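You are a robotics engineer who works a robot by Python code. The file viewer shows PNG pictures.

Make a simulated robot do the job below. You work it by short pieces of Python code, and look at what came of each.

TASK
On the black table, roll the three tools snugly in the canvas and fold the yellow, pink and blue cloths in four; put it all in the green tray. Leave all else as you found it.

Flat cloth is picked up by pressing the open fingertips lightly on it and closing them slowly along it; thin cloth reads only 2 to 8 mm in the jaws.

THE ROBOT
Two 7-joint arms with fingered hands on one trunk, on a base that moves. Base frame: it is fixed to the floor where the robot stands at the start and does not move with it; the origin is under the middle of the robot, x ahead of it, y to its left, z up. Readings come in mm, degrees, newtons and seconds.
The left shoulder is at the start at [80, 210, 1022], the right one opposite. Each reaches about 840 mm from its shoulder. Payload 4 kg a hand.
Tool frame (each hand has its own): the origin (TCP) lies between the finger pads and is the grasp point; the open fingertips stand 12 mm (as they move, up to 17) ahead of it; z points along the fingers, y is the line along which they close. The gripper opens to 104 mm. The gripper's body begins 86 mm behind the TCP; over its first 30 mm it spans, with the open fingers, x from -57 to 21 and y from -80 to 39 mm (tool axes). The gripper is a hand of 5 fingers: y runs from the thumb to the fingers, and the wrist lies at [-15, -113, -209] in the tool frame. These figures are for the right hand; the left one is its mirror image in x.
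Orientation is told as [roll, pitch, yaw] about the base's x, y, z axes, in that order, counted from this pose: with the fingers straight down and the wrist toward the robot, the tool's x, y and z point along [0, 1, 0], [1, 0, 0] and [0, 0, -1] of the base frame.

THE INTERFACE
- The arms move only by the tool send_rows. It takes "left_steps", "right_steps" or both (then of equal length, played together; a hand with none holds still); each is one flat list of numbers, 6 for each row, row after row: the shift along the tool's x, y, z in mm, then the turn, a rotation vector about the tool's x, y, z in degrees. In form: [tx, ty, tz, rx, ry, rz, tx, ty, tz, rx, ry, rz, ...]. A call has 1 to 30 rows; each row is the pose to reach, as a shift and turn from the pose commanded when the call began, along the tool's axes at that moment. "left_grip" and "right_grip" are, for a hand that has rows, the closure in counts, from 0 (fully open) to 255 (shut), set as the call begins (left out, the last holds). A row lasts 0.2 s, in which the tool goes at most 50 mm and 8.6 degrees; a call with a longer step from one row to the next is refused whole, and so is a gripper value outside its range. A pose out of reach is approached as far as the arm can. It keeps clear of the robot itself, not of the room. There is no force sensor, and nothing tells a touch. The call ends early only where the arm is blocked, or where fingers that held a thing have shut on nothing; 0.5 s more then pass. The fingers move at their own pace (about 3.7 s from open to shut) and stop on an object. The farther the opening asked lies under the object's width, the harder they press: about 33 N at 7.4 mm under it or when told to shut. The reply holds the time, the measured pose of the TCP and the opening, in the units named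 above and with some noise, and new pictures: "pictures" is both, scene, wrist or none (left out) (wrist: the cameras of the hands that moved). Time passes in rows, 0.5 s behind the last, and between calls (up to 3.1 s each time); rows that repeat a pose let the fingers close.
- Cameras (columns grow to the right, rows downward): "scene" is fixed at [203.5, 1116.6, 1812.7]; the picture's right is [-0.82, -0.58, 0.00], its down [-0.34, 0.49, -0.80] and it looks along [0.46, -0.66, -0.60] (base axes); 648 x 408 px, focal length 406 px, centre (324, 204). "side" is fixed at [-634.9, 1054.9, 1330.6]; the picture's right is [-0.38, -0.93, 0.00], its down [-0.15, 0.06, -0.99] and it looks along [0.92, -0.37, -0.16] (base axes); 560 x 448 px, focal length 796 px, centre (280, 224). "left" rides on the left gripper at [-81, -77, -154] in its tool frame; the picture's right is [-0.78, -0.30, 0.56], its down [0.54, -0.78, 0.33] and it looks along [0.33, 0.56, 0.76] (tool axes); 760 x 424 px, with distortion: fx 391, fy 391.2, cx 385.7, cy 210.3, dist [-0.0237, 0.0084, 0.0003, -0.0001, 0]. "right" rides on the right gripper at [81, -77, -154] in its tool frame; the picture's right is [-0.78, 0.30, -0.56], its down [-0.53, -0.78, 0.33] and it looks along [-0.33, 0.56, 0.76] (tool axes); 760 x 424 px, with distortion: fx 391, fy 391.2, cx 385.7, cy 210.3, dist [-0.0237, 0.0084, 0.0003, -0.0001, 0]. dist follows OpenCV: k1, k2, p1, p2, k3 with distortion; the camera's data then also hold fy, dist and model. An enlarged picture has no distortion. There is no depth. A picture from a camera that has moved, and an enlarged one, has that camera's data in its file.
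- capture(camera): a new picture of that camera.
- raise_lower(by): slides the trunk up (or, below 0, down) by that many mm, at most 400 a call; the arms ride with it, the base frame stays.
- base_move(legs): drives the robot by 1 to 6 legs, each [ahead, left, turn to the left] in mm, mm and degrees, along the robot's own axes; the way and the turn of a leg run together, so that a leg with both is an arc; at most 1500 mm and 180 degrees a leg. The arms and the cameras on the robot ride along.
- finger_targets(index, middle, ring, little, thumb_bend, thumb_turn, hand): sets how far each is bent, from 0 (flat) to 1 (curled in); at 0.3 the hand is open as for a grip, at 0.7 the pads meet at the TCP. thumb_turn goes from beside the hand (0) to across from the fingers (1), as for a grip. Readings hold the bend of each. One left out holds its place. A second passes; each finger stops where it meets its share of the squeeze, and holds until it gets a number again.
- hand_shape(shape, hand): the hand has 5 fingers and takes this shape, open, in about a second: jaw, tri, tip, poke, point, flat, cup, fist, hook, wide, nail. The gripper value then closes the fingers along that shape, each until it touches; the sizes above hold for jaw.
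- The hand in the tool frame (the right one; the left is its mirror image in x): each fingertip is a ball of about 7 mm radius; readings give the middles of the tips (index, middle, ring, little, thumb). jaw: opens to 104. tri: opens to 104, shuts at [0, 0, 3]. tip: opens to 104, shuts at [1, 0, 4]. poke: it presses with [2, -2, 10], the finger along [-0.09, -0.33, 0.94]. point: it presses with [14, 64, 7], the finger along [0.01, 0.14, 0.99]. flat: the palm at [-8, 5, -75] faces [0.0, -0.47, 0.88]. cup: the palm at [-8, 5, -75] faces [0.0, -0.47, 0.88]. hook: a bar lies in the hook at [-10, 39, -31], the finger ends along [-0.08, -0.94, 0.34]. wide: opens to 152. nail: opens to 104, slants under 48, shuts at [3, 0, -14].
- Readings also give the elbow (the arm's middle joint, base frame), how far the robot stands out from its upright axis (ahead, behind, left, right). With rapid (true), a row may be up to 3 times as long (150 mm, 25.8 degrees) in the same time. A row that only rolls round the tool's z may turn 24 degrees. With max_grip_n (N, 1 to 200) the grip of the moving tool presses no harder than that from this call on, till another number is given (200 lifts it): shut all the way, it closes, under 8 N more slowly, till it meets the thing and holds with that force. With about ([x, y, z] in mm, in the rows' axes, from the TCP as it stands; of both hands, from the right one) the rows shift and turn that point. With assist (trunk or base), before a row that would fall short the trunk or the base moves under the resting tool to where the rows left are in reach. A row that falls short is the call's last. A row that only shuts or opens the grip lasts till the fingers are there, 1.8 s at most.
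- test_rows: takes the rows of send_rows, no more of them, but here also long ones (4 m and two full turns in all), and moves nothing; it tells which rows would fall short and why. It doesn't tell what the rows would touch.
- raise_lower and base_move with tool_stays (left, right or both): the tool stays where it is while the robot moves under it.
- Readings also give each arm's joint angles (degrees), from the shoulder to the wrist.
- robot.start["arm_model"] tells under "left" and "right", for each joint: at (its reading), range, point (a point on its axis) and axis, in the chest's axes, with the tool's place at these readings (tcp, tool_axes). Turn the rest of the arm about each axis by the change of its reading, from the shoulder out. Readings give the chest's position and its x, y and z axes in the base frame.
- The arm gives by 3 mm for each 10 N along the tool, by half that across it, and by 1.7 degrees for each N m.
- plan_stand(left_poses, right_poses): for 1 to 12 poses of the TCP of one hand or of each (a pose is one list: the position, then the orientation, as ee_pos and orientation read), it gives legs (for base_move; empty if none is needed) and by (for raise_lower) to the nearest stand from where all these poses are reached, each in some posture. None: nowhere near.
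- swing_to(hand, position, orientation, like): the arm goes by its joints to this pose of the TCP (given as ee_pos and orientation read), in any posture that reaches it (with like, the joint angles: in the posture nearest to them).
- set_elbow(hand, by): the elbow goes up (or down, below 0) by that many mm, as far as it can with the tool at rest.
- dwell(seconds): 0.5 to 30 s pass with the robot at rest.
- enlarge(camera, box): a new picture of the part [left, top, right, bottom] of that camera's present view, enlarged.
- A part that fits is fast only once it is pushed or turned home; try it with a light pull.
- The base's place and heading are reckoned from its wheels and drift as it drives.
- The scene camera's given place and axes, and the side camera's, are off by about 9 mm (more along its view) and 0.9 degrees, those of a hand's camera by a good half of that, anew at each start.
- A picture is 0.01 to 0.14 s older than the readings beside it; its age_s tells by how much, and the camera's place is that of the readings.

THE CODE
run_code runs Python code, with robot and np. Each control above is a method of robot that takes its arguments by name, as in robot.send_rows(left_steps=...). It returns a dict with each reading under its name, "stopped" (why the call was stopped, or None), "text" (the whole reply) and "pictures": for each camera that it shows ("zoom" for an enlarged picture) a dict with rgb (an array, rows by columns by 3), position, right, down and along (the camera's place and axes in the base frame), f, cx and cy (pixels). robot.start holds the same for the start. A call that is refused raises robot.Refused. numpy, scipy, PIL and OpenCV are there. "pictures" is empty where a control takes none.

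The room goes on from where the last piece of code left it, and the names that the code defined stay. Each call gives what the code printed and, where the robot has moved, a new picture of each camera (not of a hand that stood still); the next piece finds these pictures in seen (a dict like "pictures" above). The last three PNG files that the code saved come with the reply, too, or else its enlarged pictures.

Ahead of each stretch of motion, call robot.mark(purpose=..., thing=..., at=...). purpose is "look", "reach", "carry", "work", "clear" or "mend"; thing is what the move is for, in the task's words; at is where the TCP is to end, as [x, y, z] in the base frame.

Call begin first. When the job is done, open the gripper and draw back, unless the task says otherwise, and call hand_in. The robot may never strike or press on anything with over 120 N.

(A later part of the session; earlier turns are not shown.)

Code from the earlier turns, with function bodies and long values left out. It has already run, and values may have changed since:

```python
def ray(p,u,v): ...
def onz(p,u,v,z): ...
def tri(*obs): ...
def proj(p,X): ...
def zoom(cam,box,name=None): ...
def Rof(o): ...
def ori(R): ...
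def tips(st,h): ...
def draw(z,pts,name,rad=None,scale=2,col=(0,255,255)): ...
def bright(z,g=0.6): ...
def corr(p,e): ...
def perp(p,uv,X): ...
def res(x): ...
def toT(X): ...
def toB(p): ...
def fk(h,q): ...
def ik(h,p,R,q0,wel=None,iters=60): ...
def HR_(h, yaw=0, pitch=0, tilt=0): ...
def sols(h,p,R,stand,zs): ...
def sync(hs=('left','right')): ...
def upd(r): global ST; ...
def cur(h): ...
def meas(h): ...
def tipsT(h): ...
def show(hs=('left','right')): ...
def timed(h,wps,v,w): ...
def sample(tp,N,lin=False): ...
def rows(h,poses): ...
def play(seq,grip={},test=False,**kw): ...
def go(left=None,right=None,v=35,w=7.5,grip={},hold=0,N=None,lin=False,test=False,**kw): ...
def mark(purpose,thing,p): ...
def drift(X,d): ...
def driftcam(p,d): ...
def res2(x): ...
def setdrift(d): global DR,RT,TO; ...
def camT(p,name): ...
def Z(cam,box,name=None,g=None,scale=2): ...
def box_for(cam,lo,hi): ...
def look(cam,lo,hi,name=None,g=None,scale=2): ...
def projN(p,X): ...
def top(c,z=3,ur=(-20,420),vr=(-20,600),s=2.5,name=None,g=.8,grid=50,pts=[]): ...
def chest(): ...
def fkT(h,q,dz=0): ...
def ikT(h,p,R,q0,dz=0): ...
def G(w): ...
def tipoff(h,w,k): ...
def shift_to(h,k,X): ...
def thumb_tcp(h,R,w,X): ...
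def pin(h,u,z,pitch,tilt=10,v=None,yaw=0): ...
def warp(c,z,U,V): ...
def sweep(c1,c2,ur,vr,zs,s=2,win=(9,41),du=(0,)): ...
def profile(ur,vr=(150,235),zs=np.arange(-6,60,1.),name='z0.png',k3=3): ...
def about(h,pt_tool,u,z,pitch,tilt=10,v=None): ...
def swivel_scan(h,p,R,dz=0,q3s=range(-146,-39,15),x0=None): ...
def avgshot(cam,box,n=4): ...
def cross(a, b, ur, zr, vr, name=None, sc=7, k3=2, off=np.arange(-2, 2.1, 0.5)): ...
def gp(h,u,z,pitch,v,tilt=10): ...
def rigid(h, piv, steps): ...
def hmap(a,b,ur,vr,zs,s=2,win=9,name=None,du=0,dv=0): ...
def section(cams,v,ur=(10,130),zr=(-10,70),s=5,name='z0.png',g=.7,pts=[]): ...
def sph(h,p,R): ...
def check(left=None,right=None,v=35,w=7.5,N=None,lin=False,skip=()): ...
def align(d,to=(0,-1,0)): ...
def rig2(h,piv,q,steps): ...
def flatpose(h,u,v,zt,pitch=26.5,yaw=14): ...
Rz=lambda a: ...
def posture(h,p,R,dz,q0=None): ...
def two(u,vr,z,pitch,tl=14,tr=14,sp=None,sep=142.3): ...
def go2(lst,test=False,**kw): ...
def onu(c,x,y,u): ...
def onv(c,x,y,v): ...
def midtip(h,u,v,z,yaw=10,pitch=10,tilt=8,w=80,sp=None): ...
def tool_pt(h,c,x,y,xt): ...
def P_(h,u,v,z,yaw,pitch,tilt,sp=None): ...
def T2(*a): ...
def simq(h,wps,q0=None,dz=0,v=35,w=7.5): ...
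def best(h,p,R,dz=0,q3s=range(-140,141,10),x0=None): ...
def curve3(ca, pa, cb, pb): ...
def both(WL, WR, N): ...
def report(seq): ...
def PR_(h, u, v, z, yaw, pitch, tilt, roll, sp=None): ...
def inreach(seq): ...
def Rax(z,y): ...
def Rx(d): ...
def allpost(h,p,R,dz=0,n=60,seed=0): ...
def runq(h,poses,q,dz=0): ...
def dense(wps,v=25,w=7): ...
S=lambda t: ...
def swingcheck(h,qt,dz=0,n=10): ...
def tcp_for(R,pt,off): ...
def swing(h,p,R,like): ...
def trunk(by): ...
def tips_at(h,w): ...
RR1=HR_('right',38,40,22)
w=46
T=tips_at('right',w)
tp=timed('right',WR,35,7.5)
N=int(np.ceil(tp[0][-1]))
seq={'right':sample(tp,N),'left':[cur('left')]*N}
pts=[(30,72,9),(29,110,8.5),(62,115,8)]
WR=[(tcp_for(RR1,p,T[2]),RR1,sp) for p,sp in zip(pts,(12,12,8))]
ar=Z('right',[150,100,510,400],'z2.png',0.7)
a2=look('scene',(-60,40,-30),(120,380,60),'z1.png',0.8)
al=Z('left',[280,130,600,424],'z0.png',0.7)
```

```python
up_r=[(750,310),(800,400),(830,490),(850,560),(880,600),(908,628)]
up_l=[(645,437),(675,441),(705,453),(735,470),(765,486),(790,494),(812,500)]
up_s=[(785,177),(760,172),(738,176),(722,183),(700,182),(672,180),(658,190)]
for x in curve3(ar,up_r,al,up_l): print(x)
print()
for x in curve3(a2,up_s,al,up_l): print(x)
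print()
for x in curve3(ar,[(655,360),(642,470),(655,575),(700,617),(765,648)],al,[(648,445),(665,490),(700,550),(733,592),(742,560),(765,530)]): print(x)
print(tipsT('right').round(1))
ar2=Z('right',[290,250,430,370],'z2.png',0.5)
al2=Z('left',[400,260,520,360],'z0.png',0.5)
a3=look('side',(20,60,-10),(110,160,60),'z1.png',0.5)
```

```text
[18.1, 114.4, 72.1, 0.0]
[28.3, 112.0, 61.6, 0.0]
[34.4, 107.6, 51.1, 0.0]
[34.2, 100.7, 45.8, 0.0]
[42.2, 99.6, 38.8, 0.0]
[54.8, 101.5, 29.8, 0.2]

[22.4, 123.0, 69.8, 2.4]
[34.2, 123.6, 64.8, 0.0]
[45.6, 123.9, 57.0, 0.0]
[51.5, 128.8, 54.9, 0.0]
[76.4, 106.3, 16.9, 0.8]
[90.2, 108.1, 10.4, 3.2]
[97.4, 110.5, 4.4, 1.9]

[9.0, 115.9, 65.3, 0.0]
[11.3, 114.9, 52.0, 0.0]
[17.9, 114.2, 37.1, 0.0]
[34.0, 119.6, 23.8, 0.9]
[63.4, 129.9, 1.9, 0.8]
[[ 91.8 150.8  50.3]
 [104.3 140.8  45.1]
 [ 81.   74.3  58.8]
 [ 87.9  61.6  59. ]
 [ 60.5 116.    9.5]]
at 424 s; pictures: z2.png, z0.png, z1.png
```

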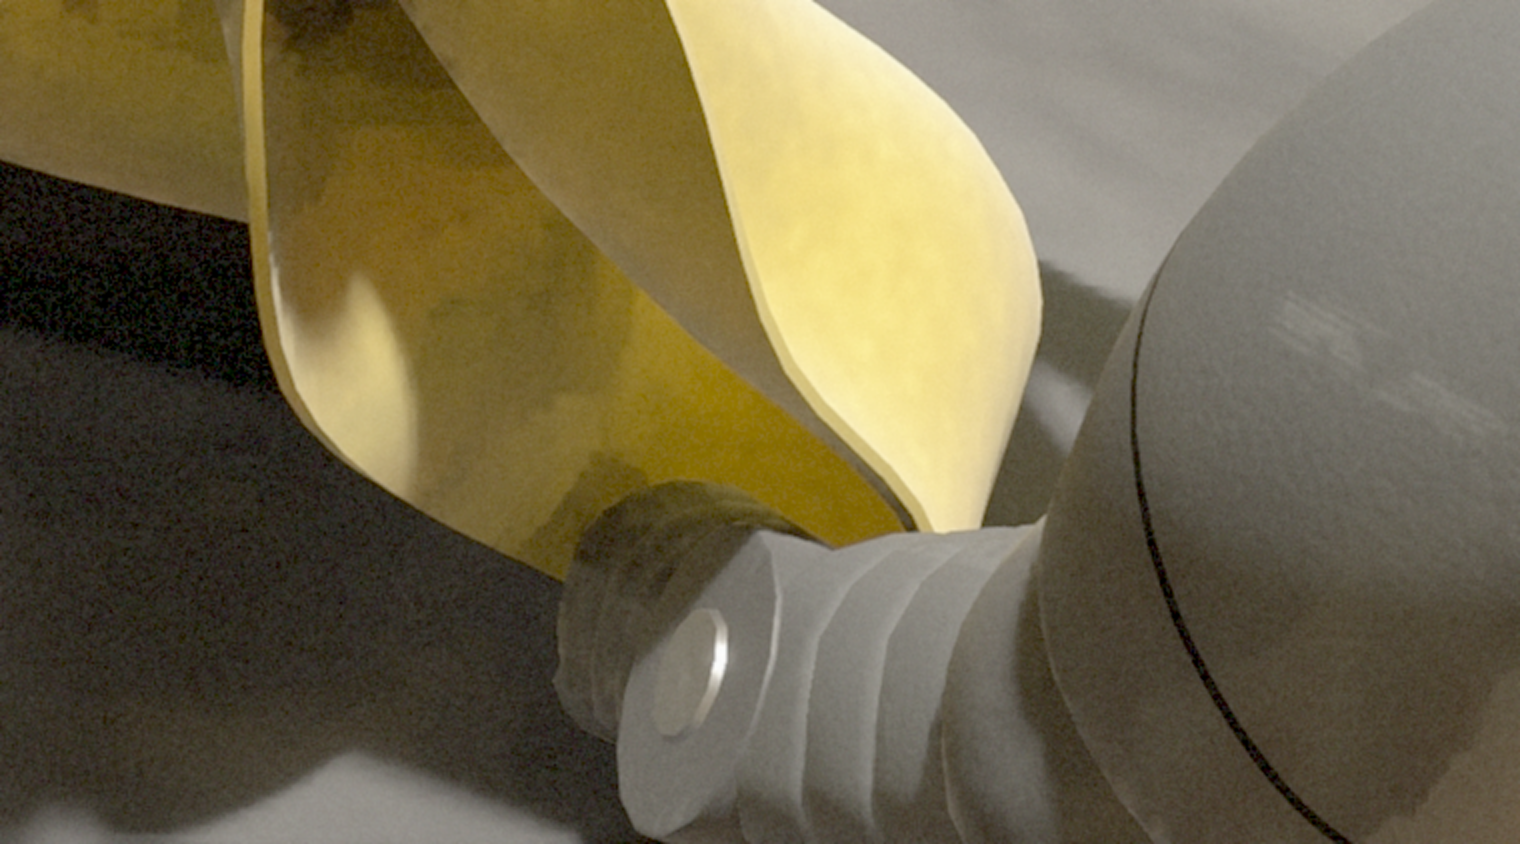

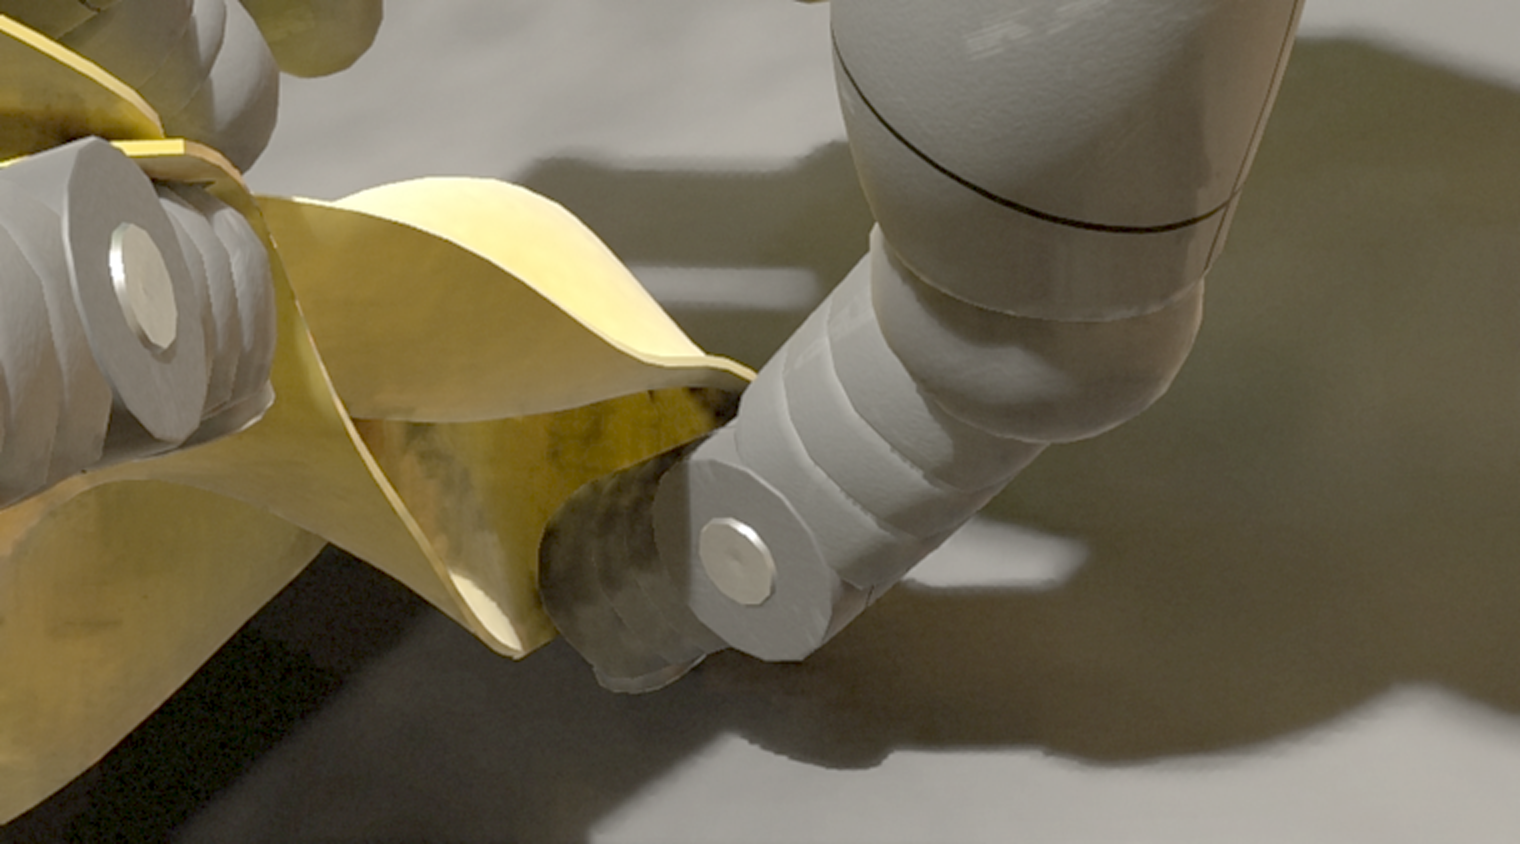

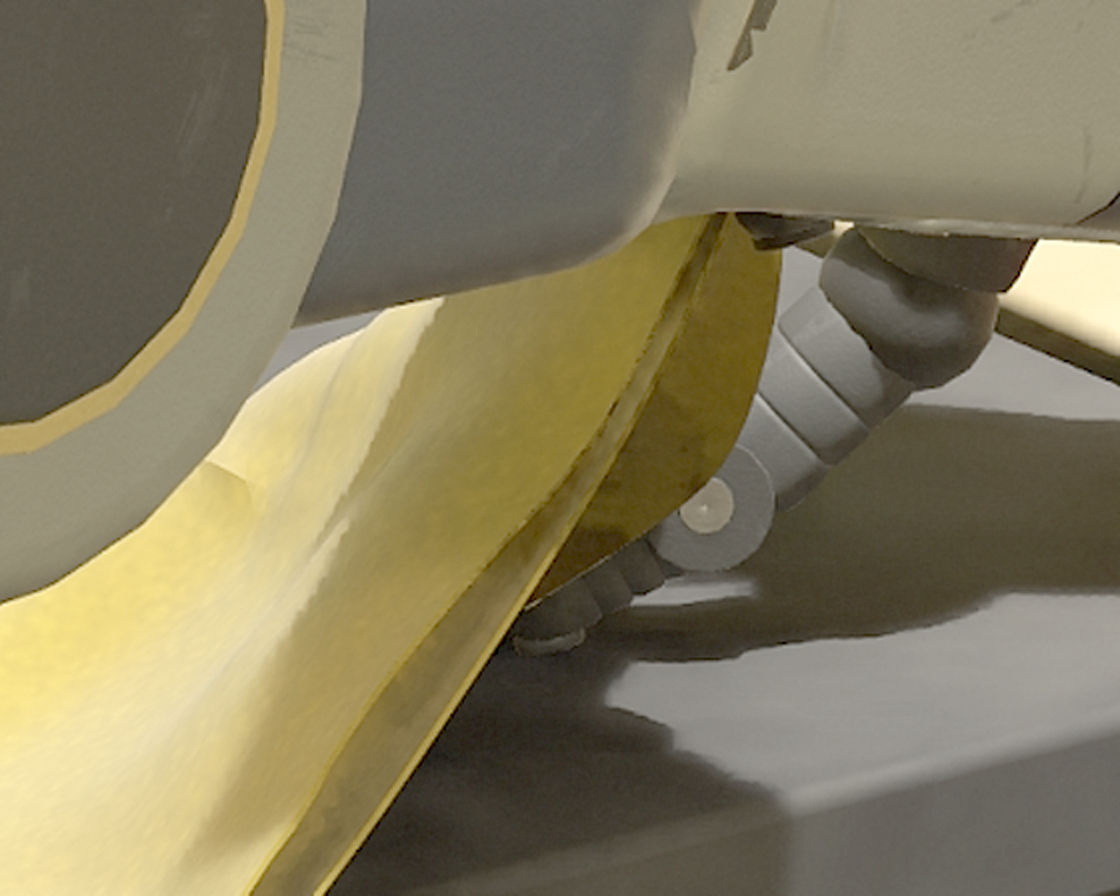

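```python
mark('mend','far right corner of the yellow cloth',tcp_for(RR1,(58,105,17),T[2]))
go(right=[(tcp_for(RR1,(58,105,17),T[2]),RR1)],N=3);show(['right'])
ar2=Z('right',[270,220,450,380],'z2.png',0.5)
al2=Z('left',[390,240,540,370],'z0.png',0.5)
a2=look('scene',(0,60,-10),(120,200,60),'z1.png',0.8)
```

```text
right t 425.5 pos [ 76.7 117.8  38.9] err [ 0.7  0.2 -0.2] rot err [-0.   0.1  0.1] open 47.2 elbow [-295.    6.  223.] q [ 26.  -3.  -7.  67. -93.  71.  83.]
at 425 s; pictures: scene, right, side, z2.png, z0.png, z1.png
```

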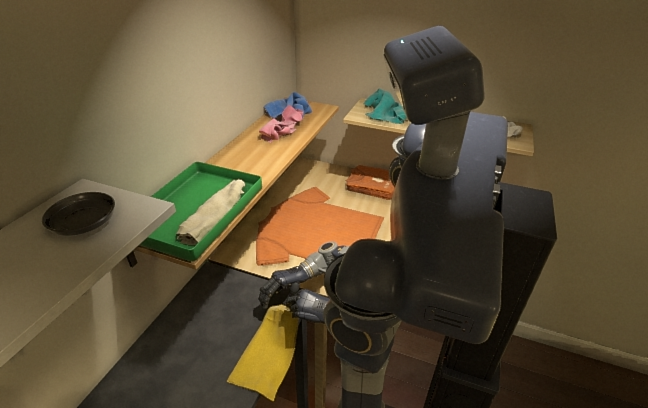

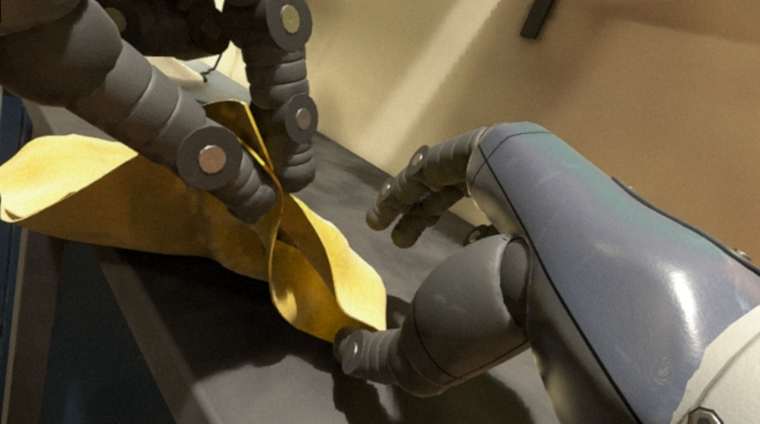

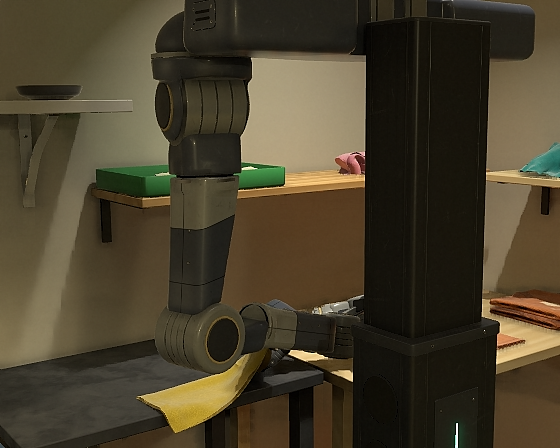

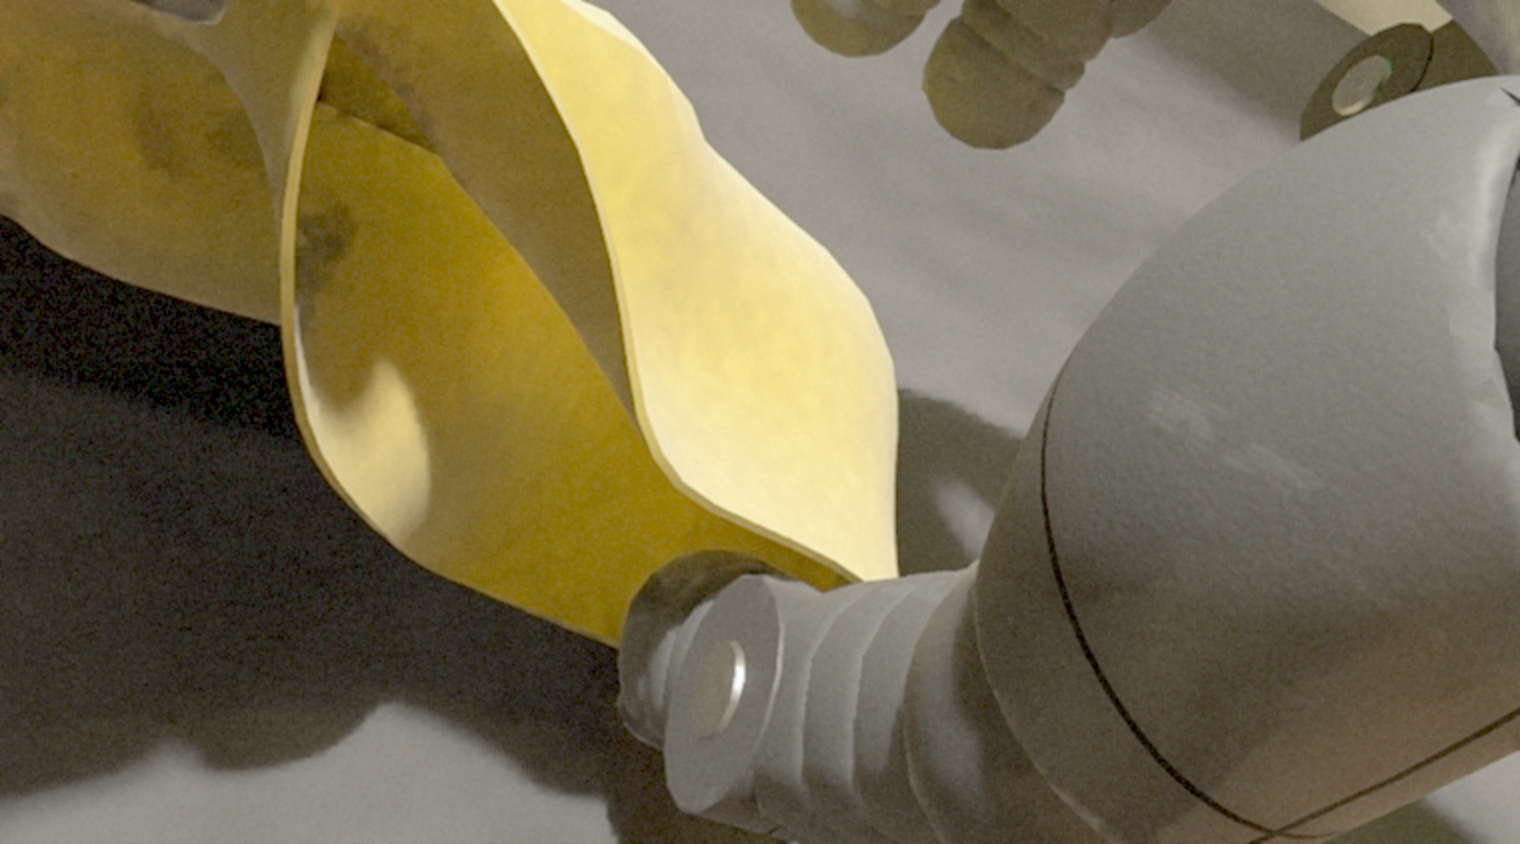

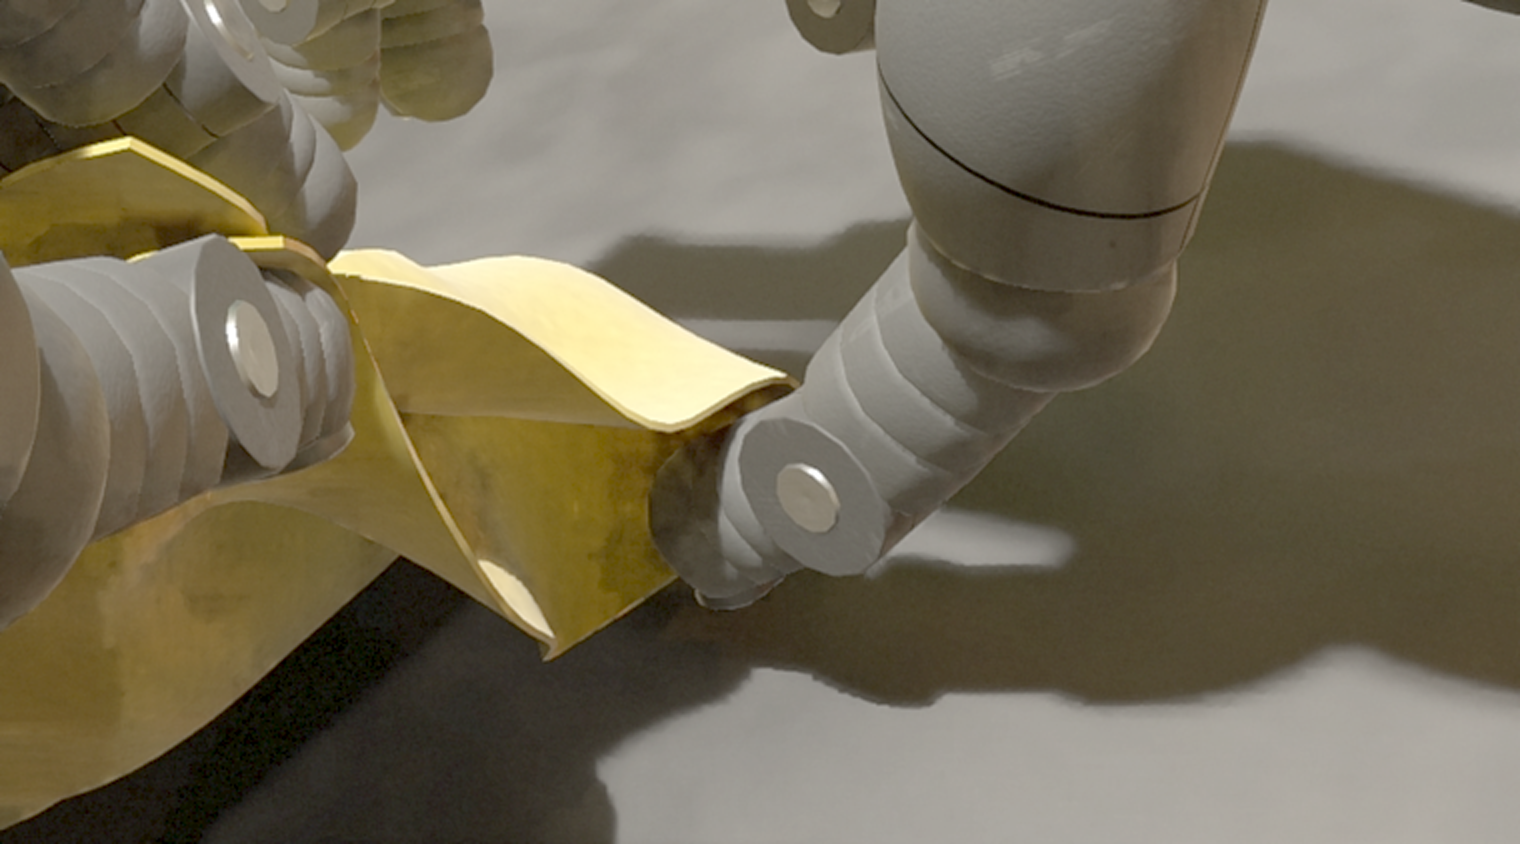

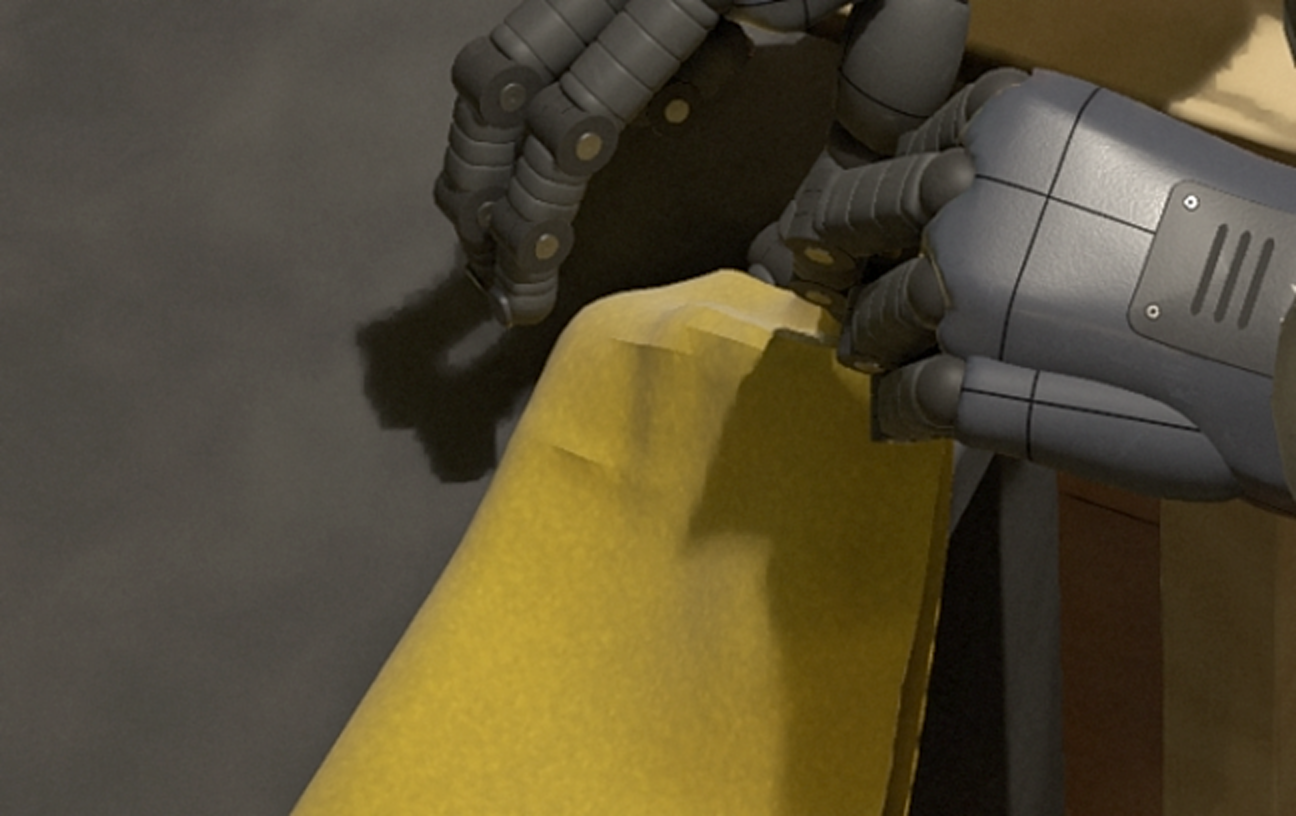

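```python
mark('reach','far right corner of the yellow cloth',tcp_for(RR1,(88,117,17),T[2]))
go(right=[(tcp_for(RR1,(68,115,16),T[2]),RR1,7),(tcp_for(RR1,(88,117,17),T[2]),RR1,7)]);show(['right'])
ar2=Z('right',[250,200,450,380],'z2.png',0.6)
al2=Z('left',[390,220,540,350],'z0.png',0.6)
a2=look('scene',(0,60,-10),(120,200,60),'z1.png',0.8)
```

```text
right t 426.9 pos [106.1 130.2  39.4] err [0.1 0.5 0.3] rot err [0.1 0.3 0.1] open 47.6 elbow [-274.   -6.  222.] q [ 23.   2. -10.  63. -91.  67.  84.]
at 427 s; pictures: scene, right, side, z2.png, z0.png, z1.png
```

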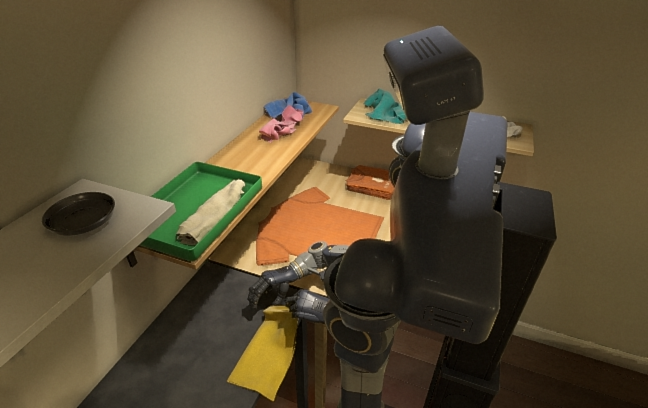

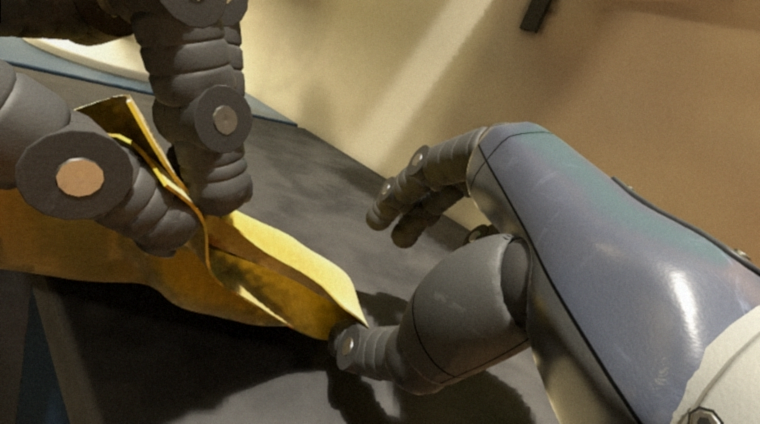

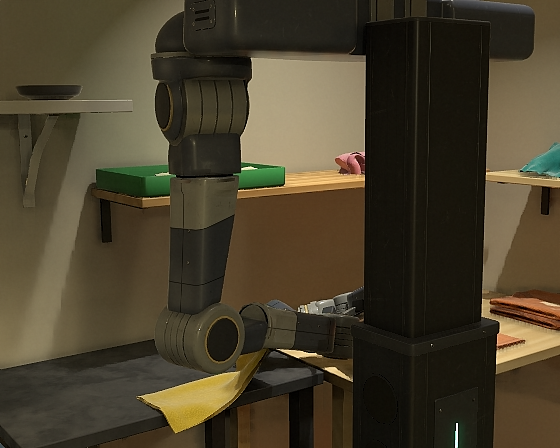

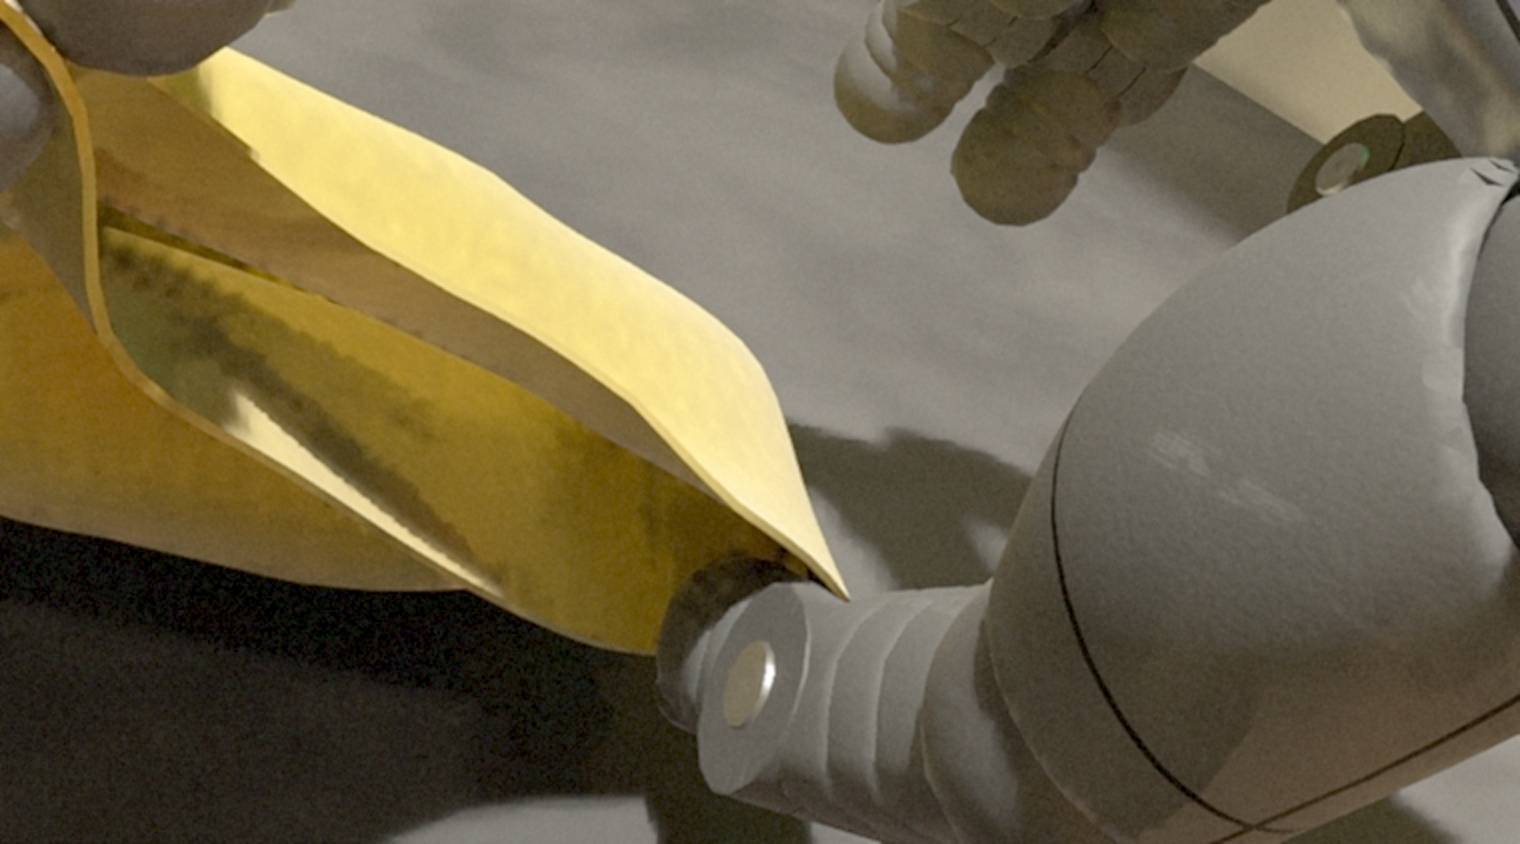

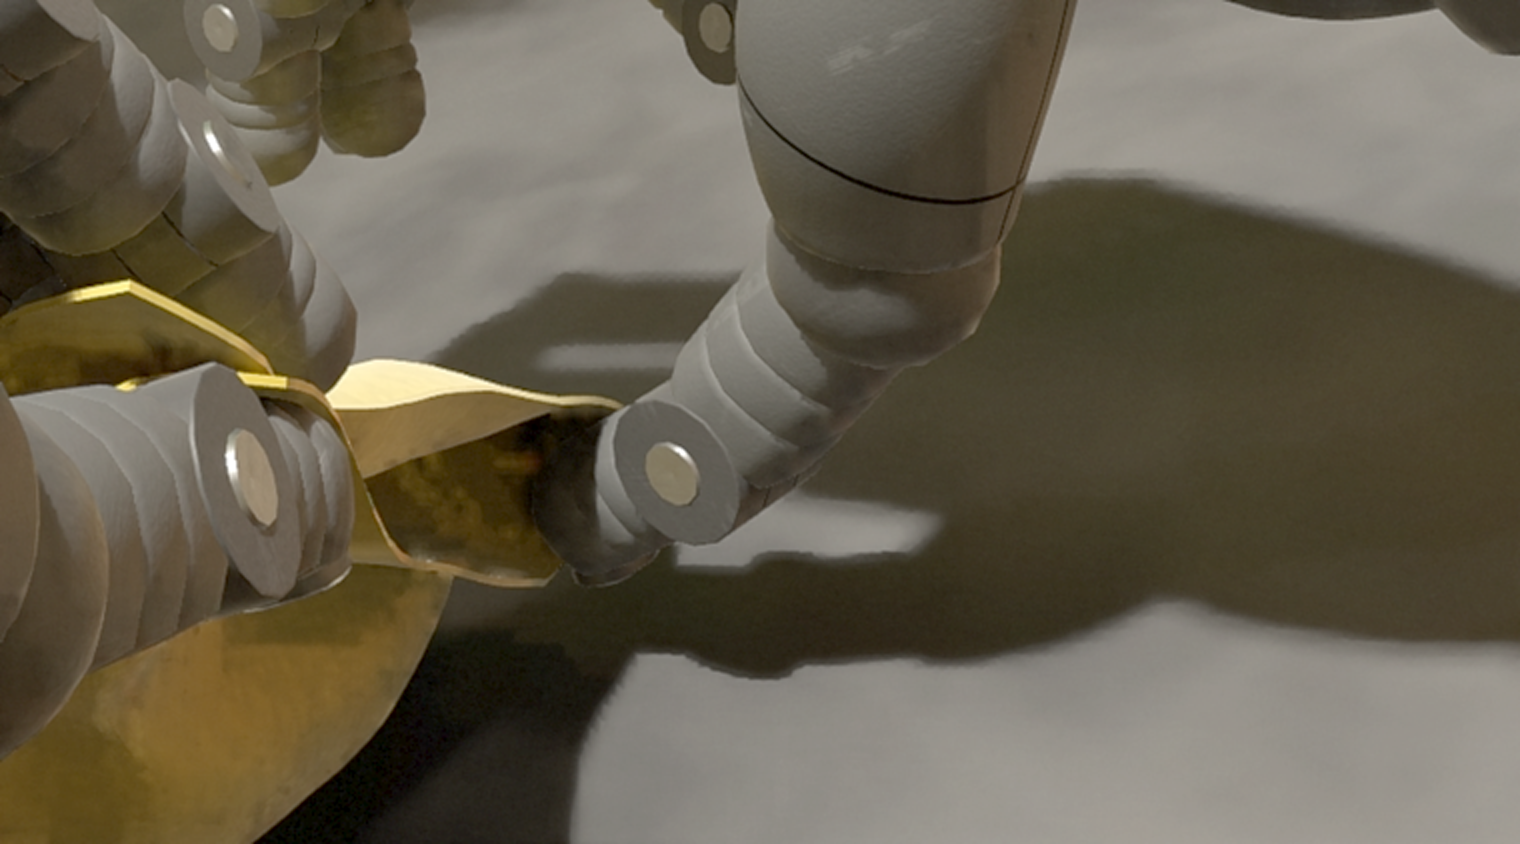

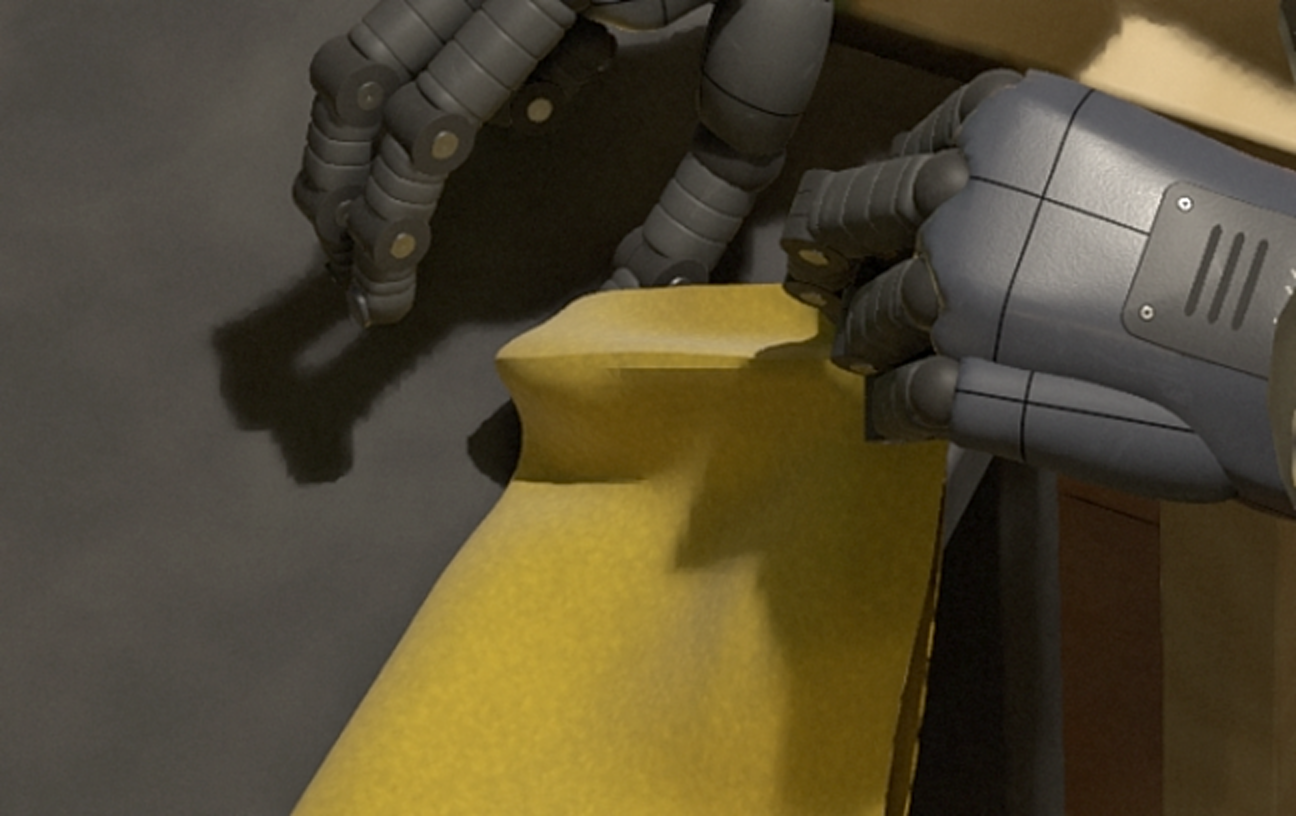

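```python
t=tcp_for(RR1,(97,116,29),tips_at('right',0)[2]);print(t,cur('right')[0])
go(right=[(t,RR1)],N=8,hold=2,lin=True,grip={'right':255},max_grip_n=20);show(['right'])
ar2=Z('right',[230,180,450,380],'z2.png',0.6)
al2=Z('left',[380,200,530,330],'z0.png',0.6)
a2=look('scene',(0,60,-10),(120,200,60),'z1.png',0.8)
```

```text
[101.1 117.8  36.3] [106.  129.6  39.1]
right t 429.4 pos [101.3 118.4  36.2] err [ 0.1  0.6 -0.1] rot err [0.1 0.2 0.2] open 0.0 elbow [-274.   -5.  222.] q [ 25.   2.  -8.  62. -92.  69.  83.]
at 430 s; pictures: scene, right, side, z2.png, z0.png, z1.png
```

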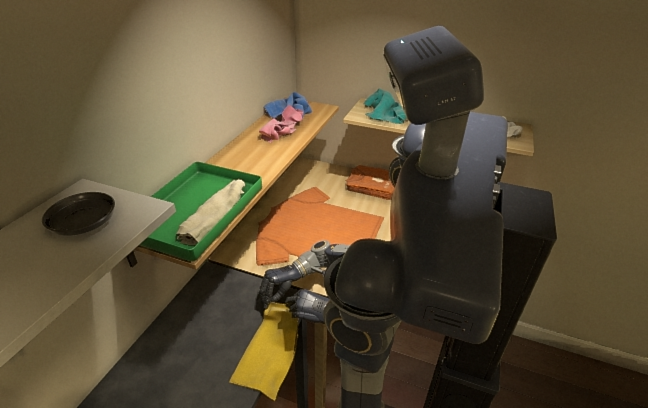

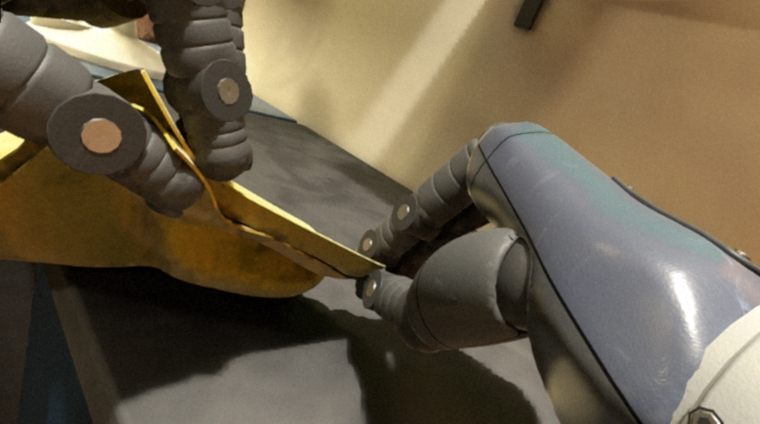

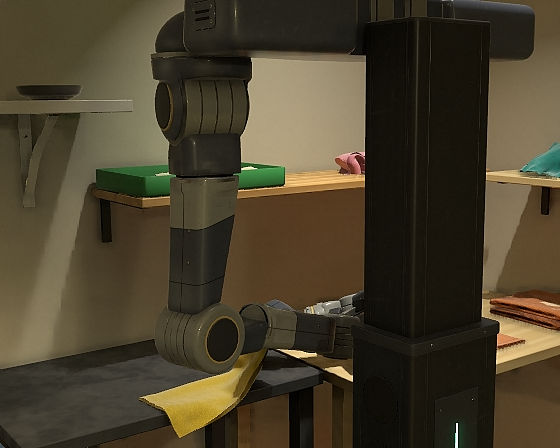

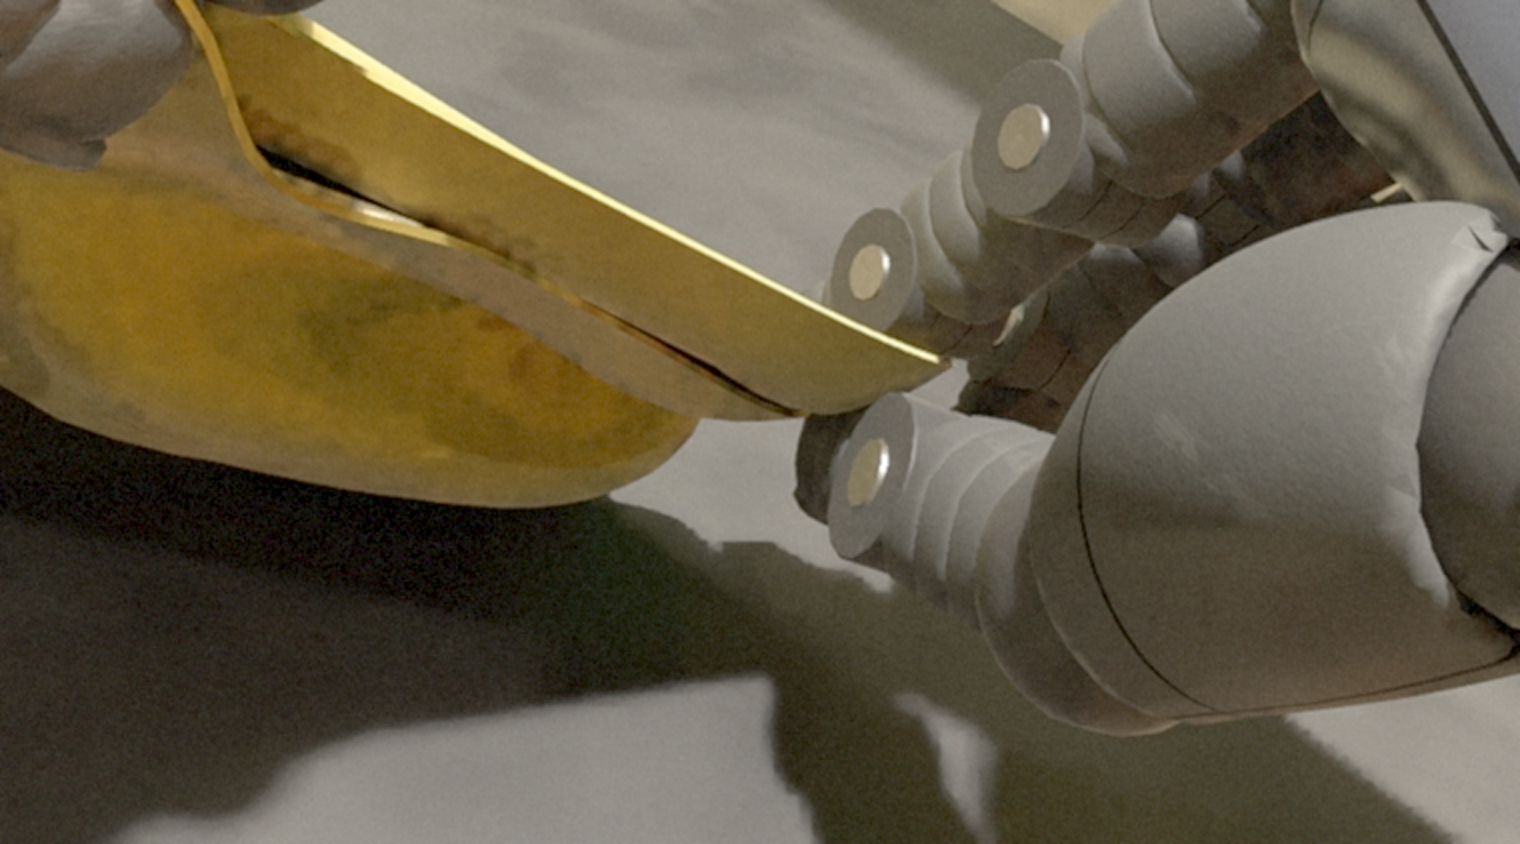

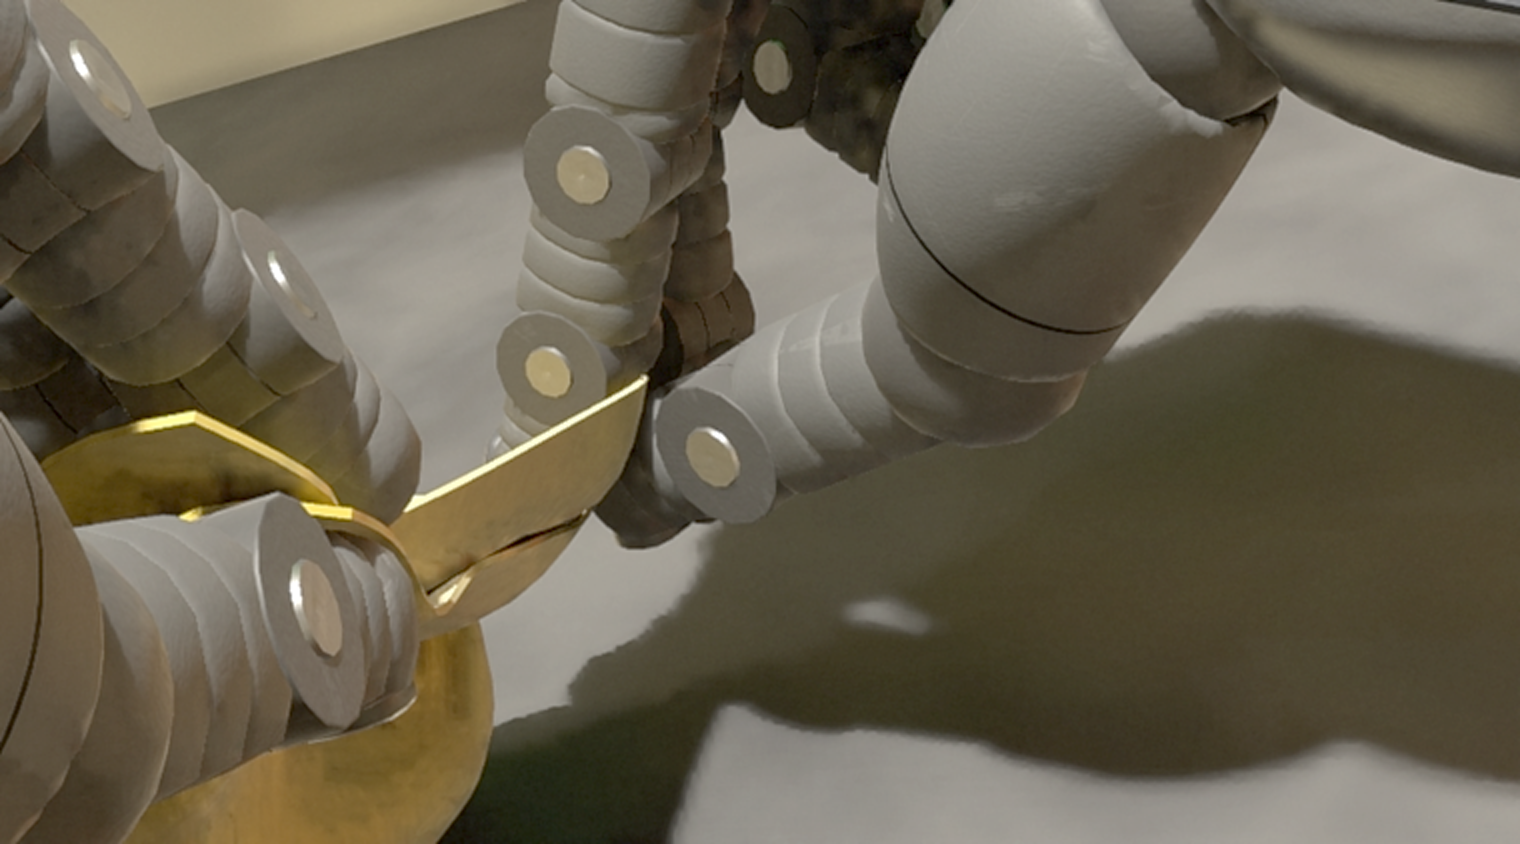

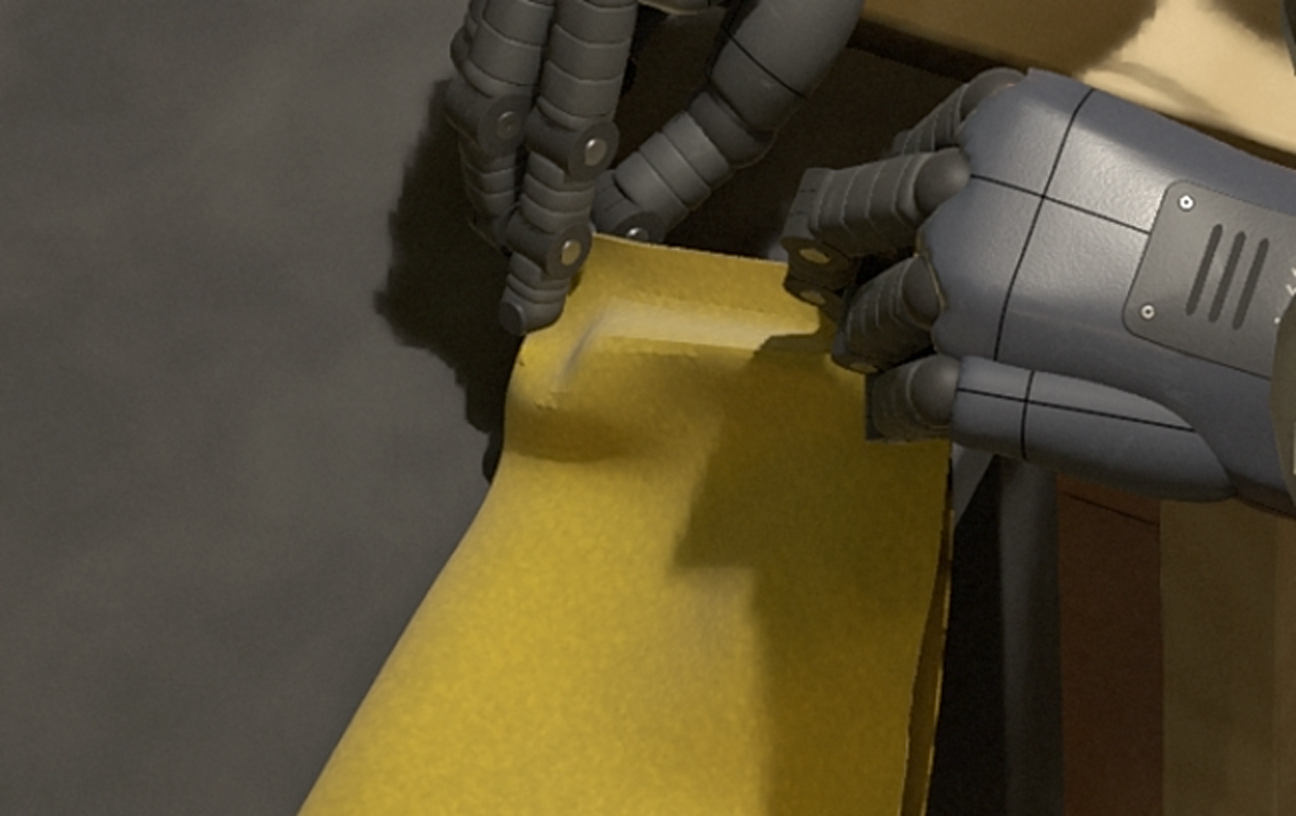

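```python
a2=look('scene',(-60,40,-30),(120,380,60),'z0.png',0.8)
top(a2,1,(-60,160),(60,400),3.5,'z2.png',grid=20)
a3=look('side',(-60,60,-40),(120,380,100),'z1.png',0.8)
print(tipsT('left').round(1));print(tipsT('right').round(1))
```

```text
[[ 10.7 118.8  86.2]
 [ 10.3 130.1  82.1]
 [-44.2 156.3 120.7]
 [-49.3 168.5 119.1]
 [  2.2 122.5  76.2]]
[[ 92.3 127.2  37.7]
 [105.  108.7  27.8]
 [102.5  62.3  65.2]
 [108.8  50.8  65.4]
 [ 97.9 117.4  31.7]]
at 430 s; pictures: z0.png, z2.png, z1.png
```

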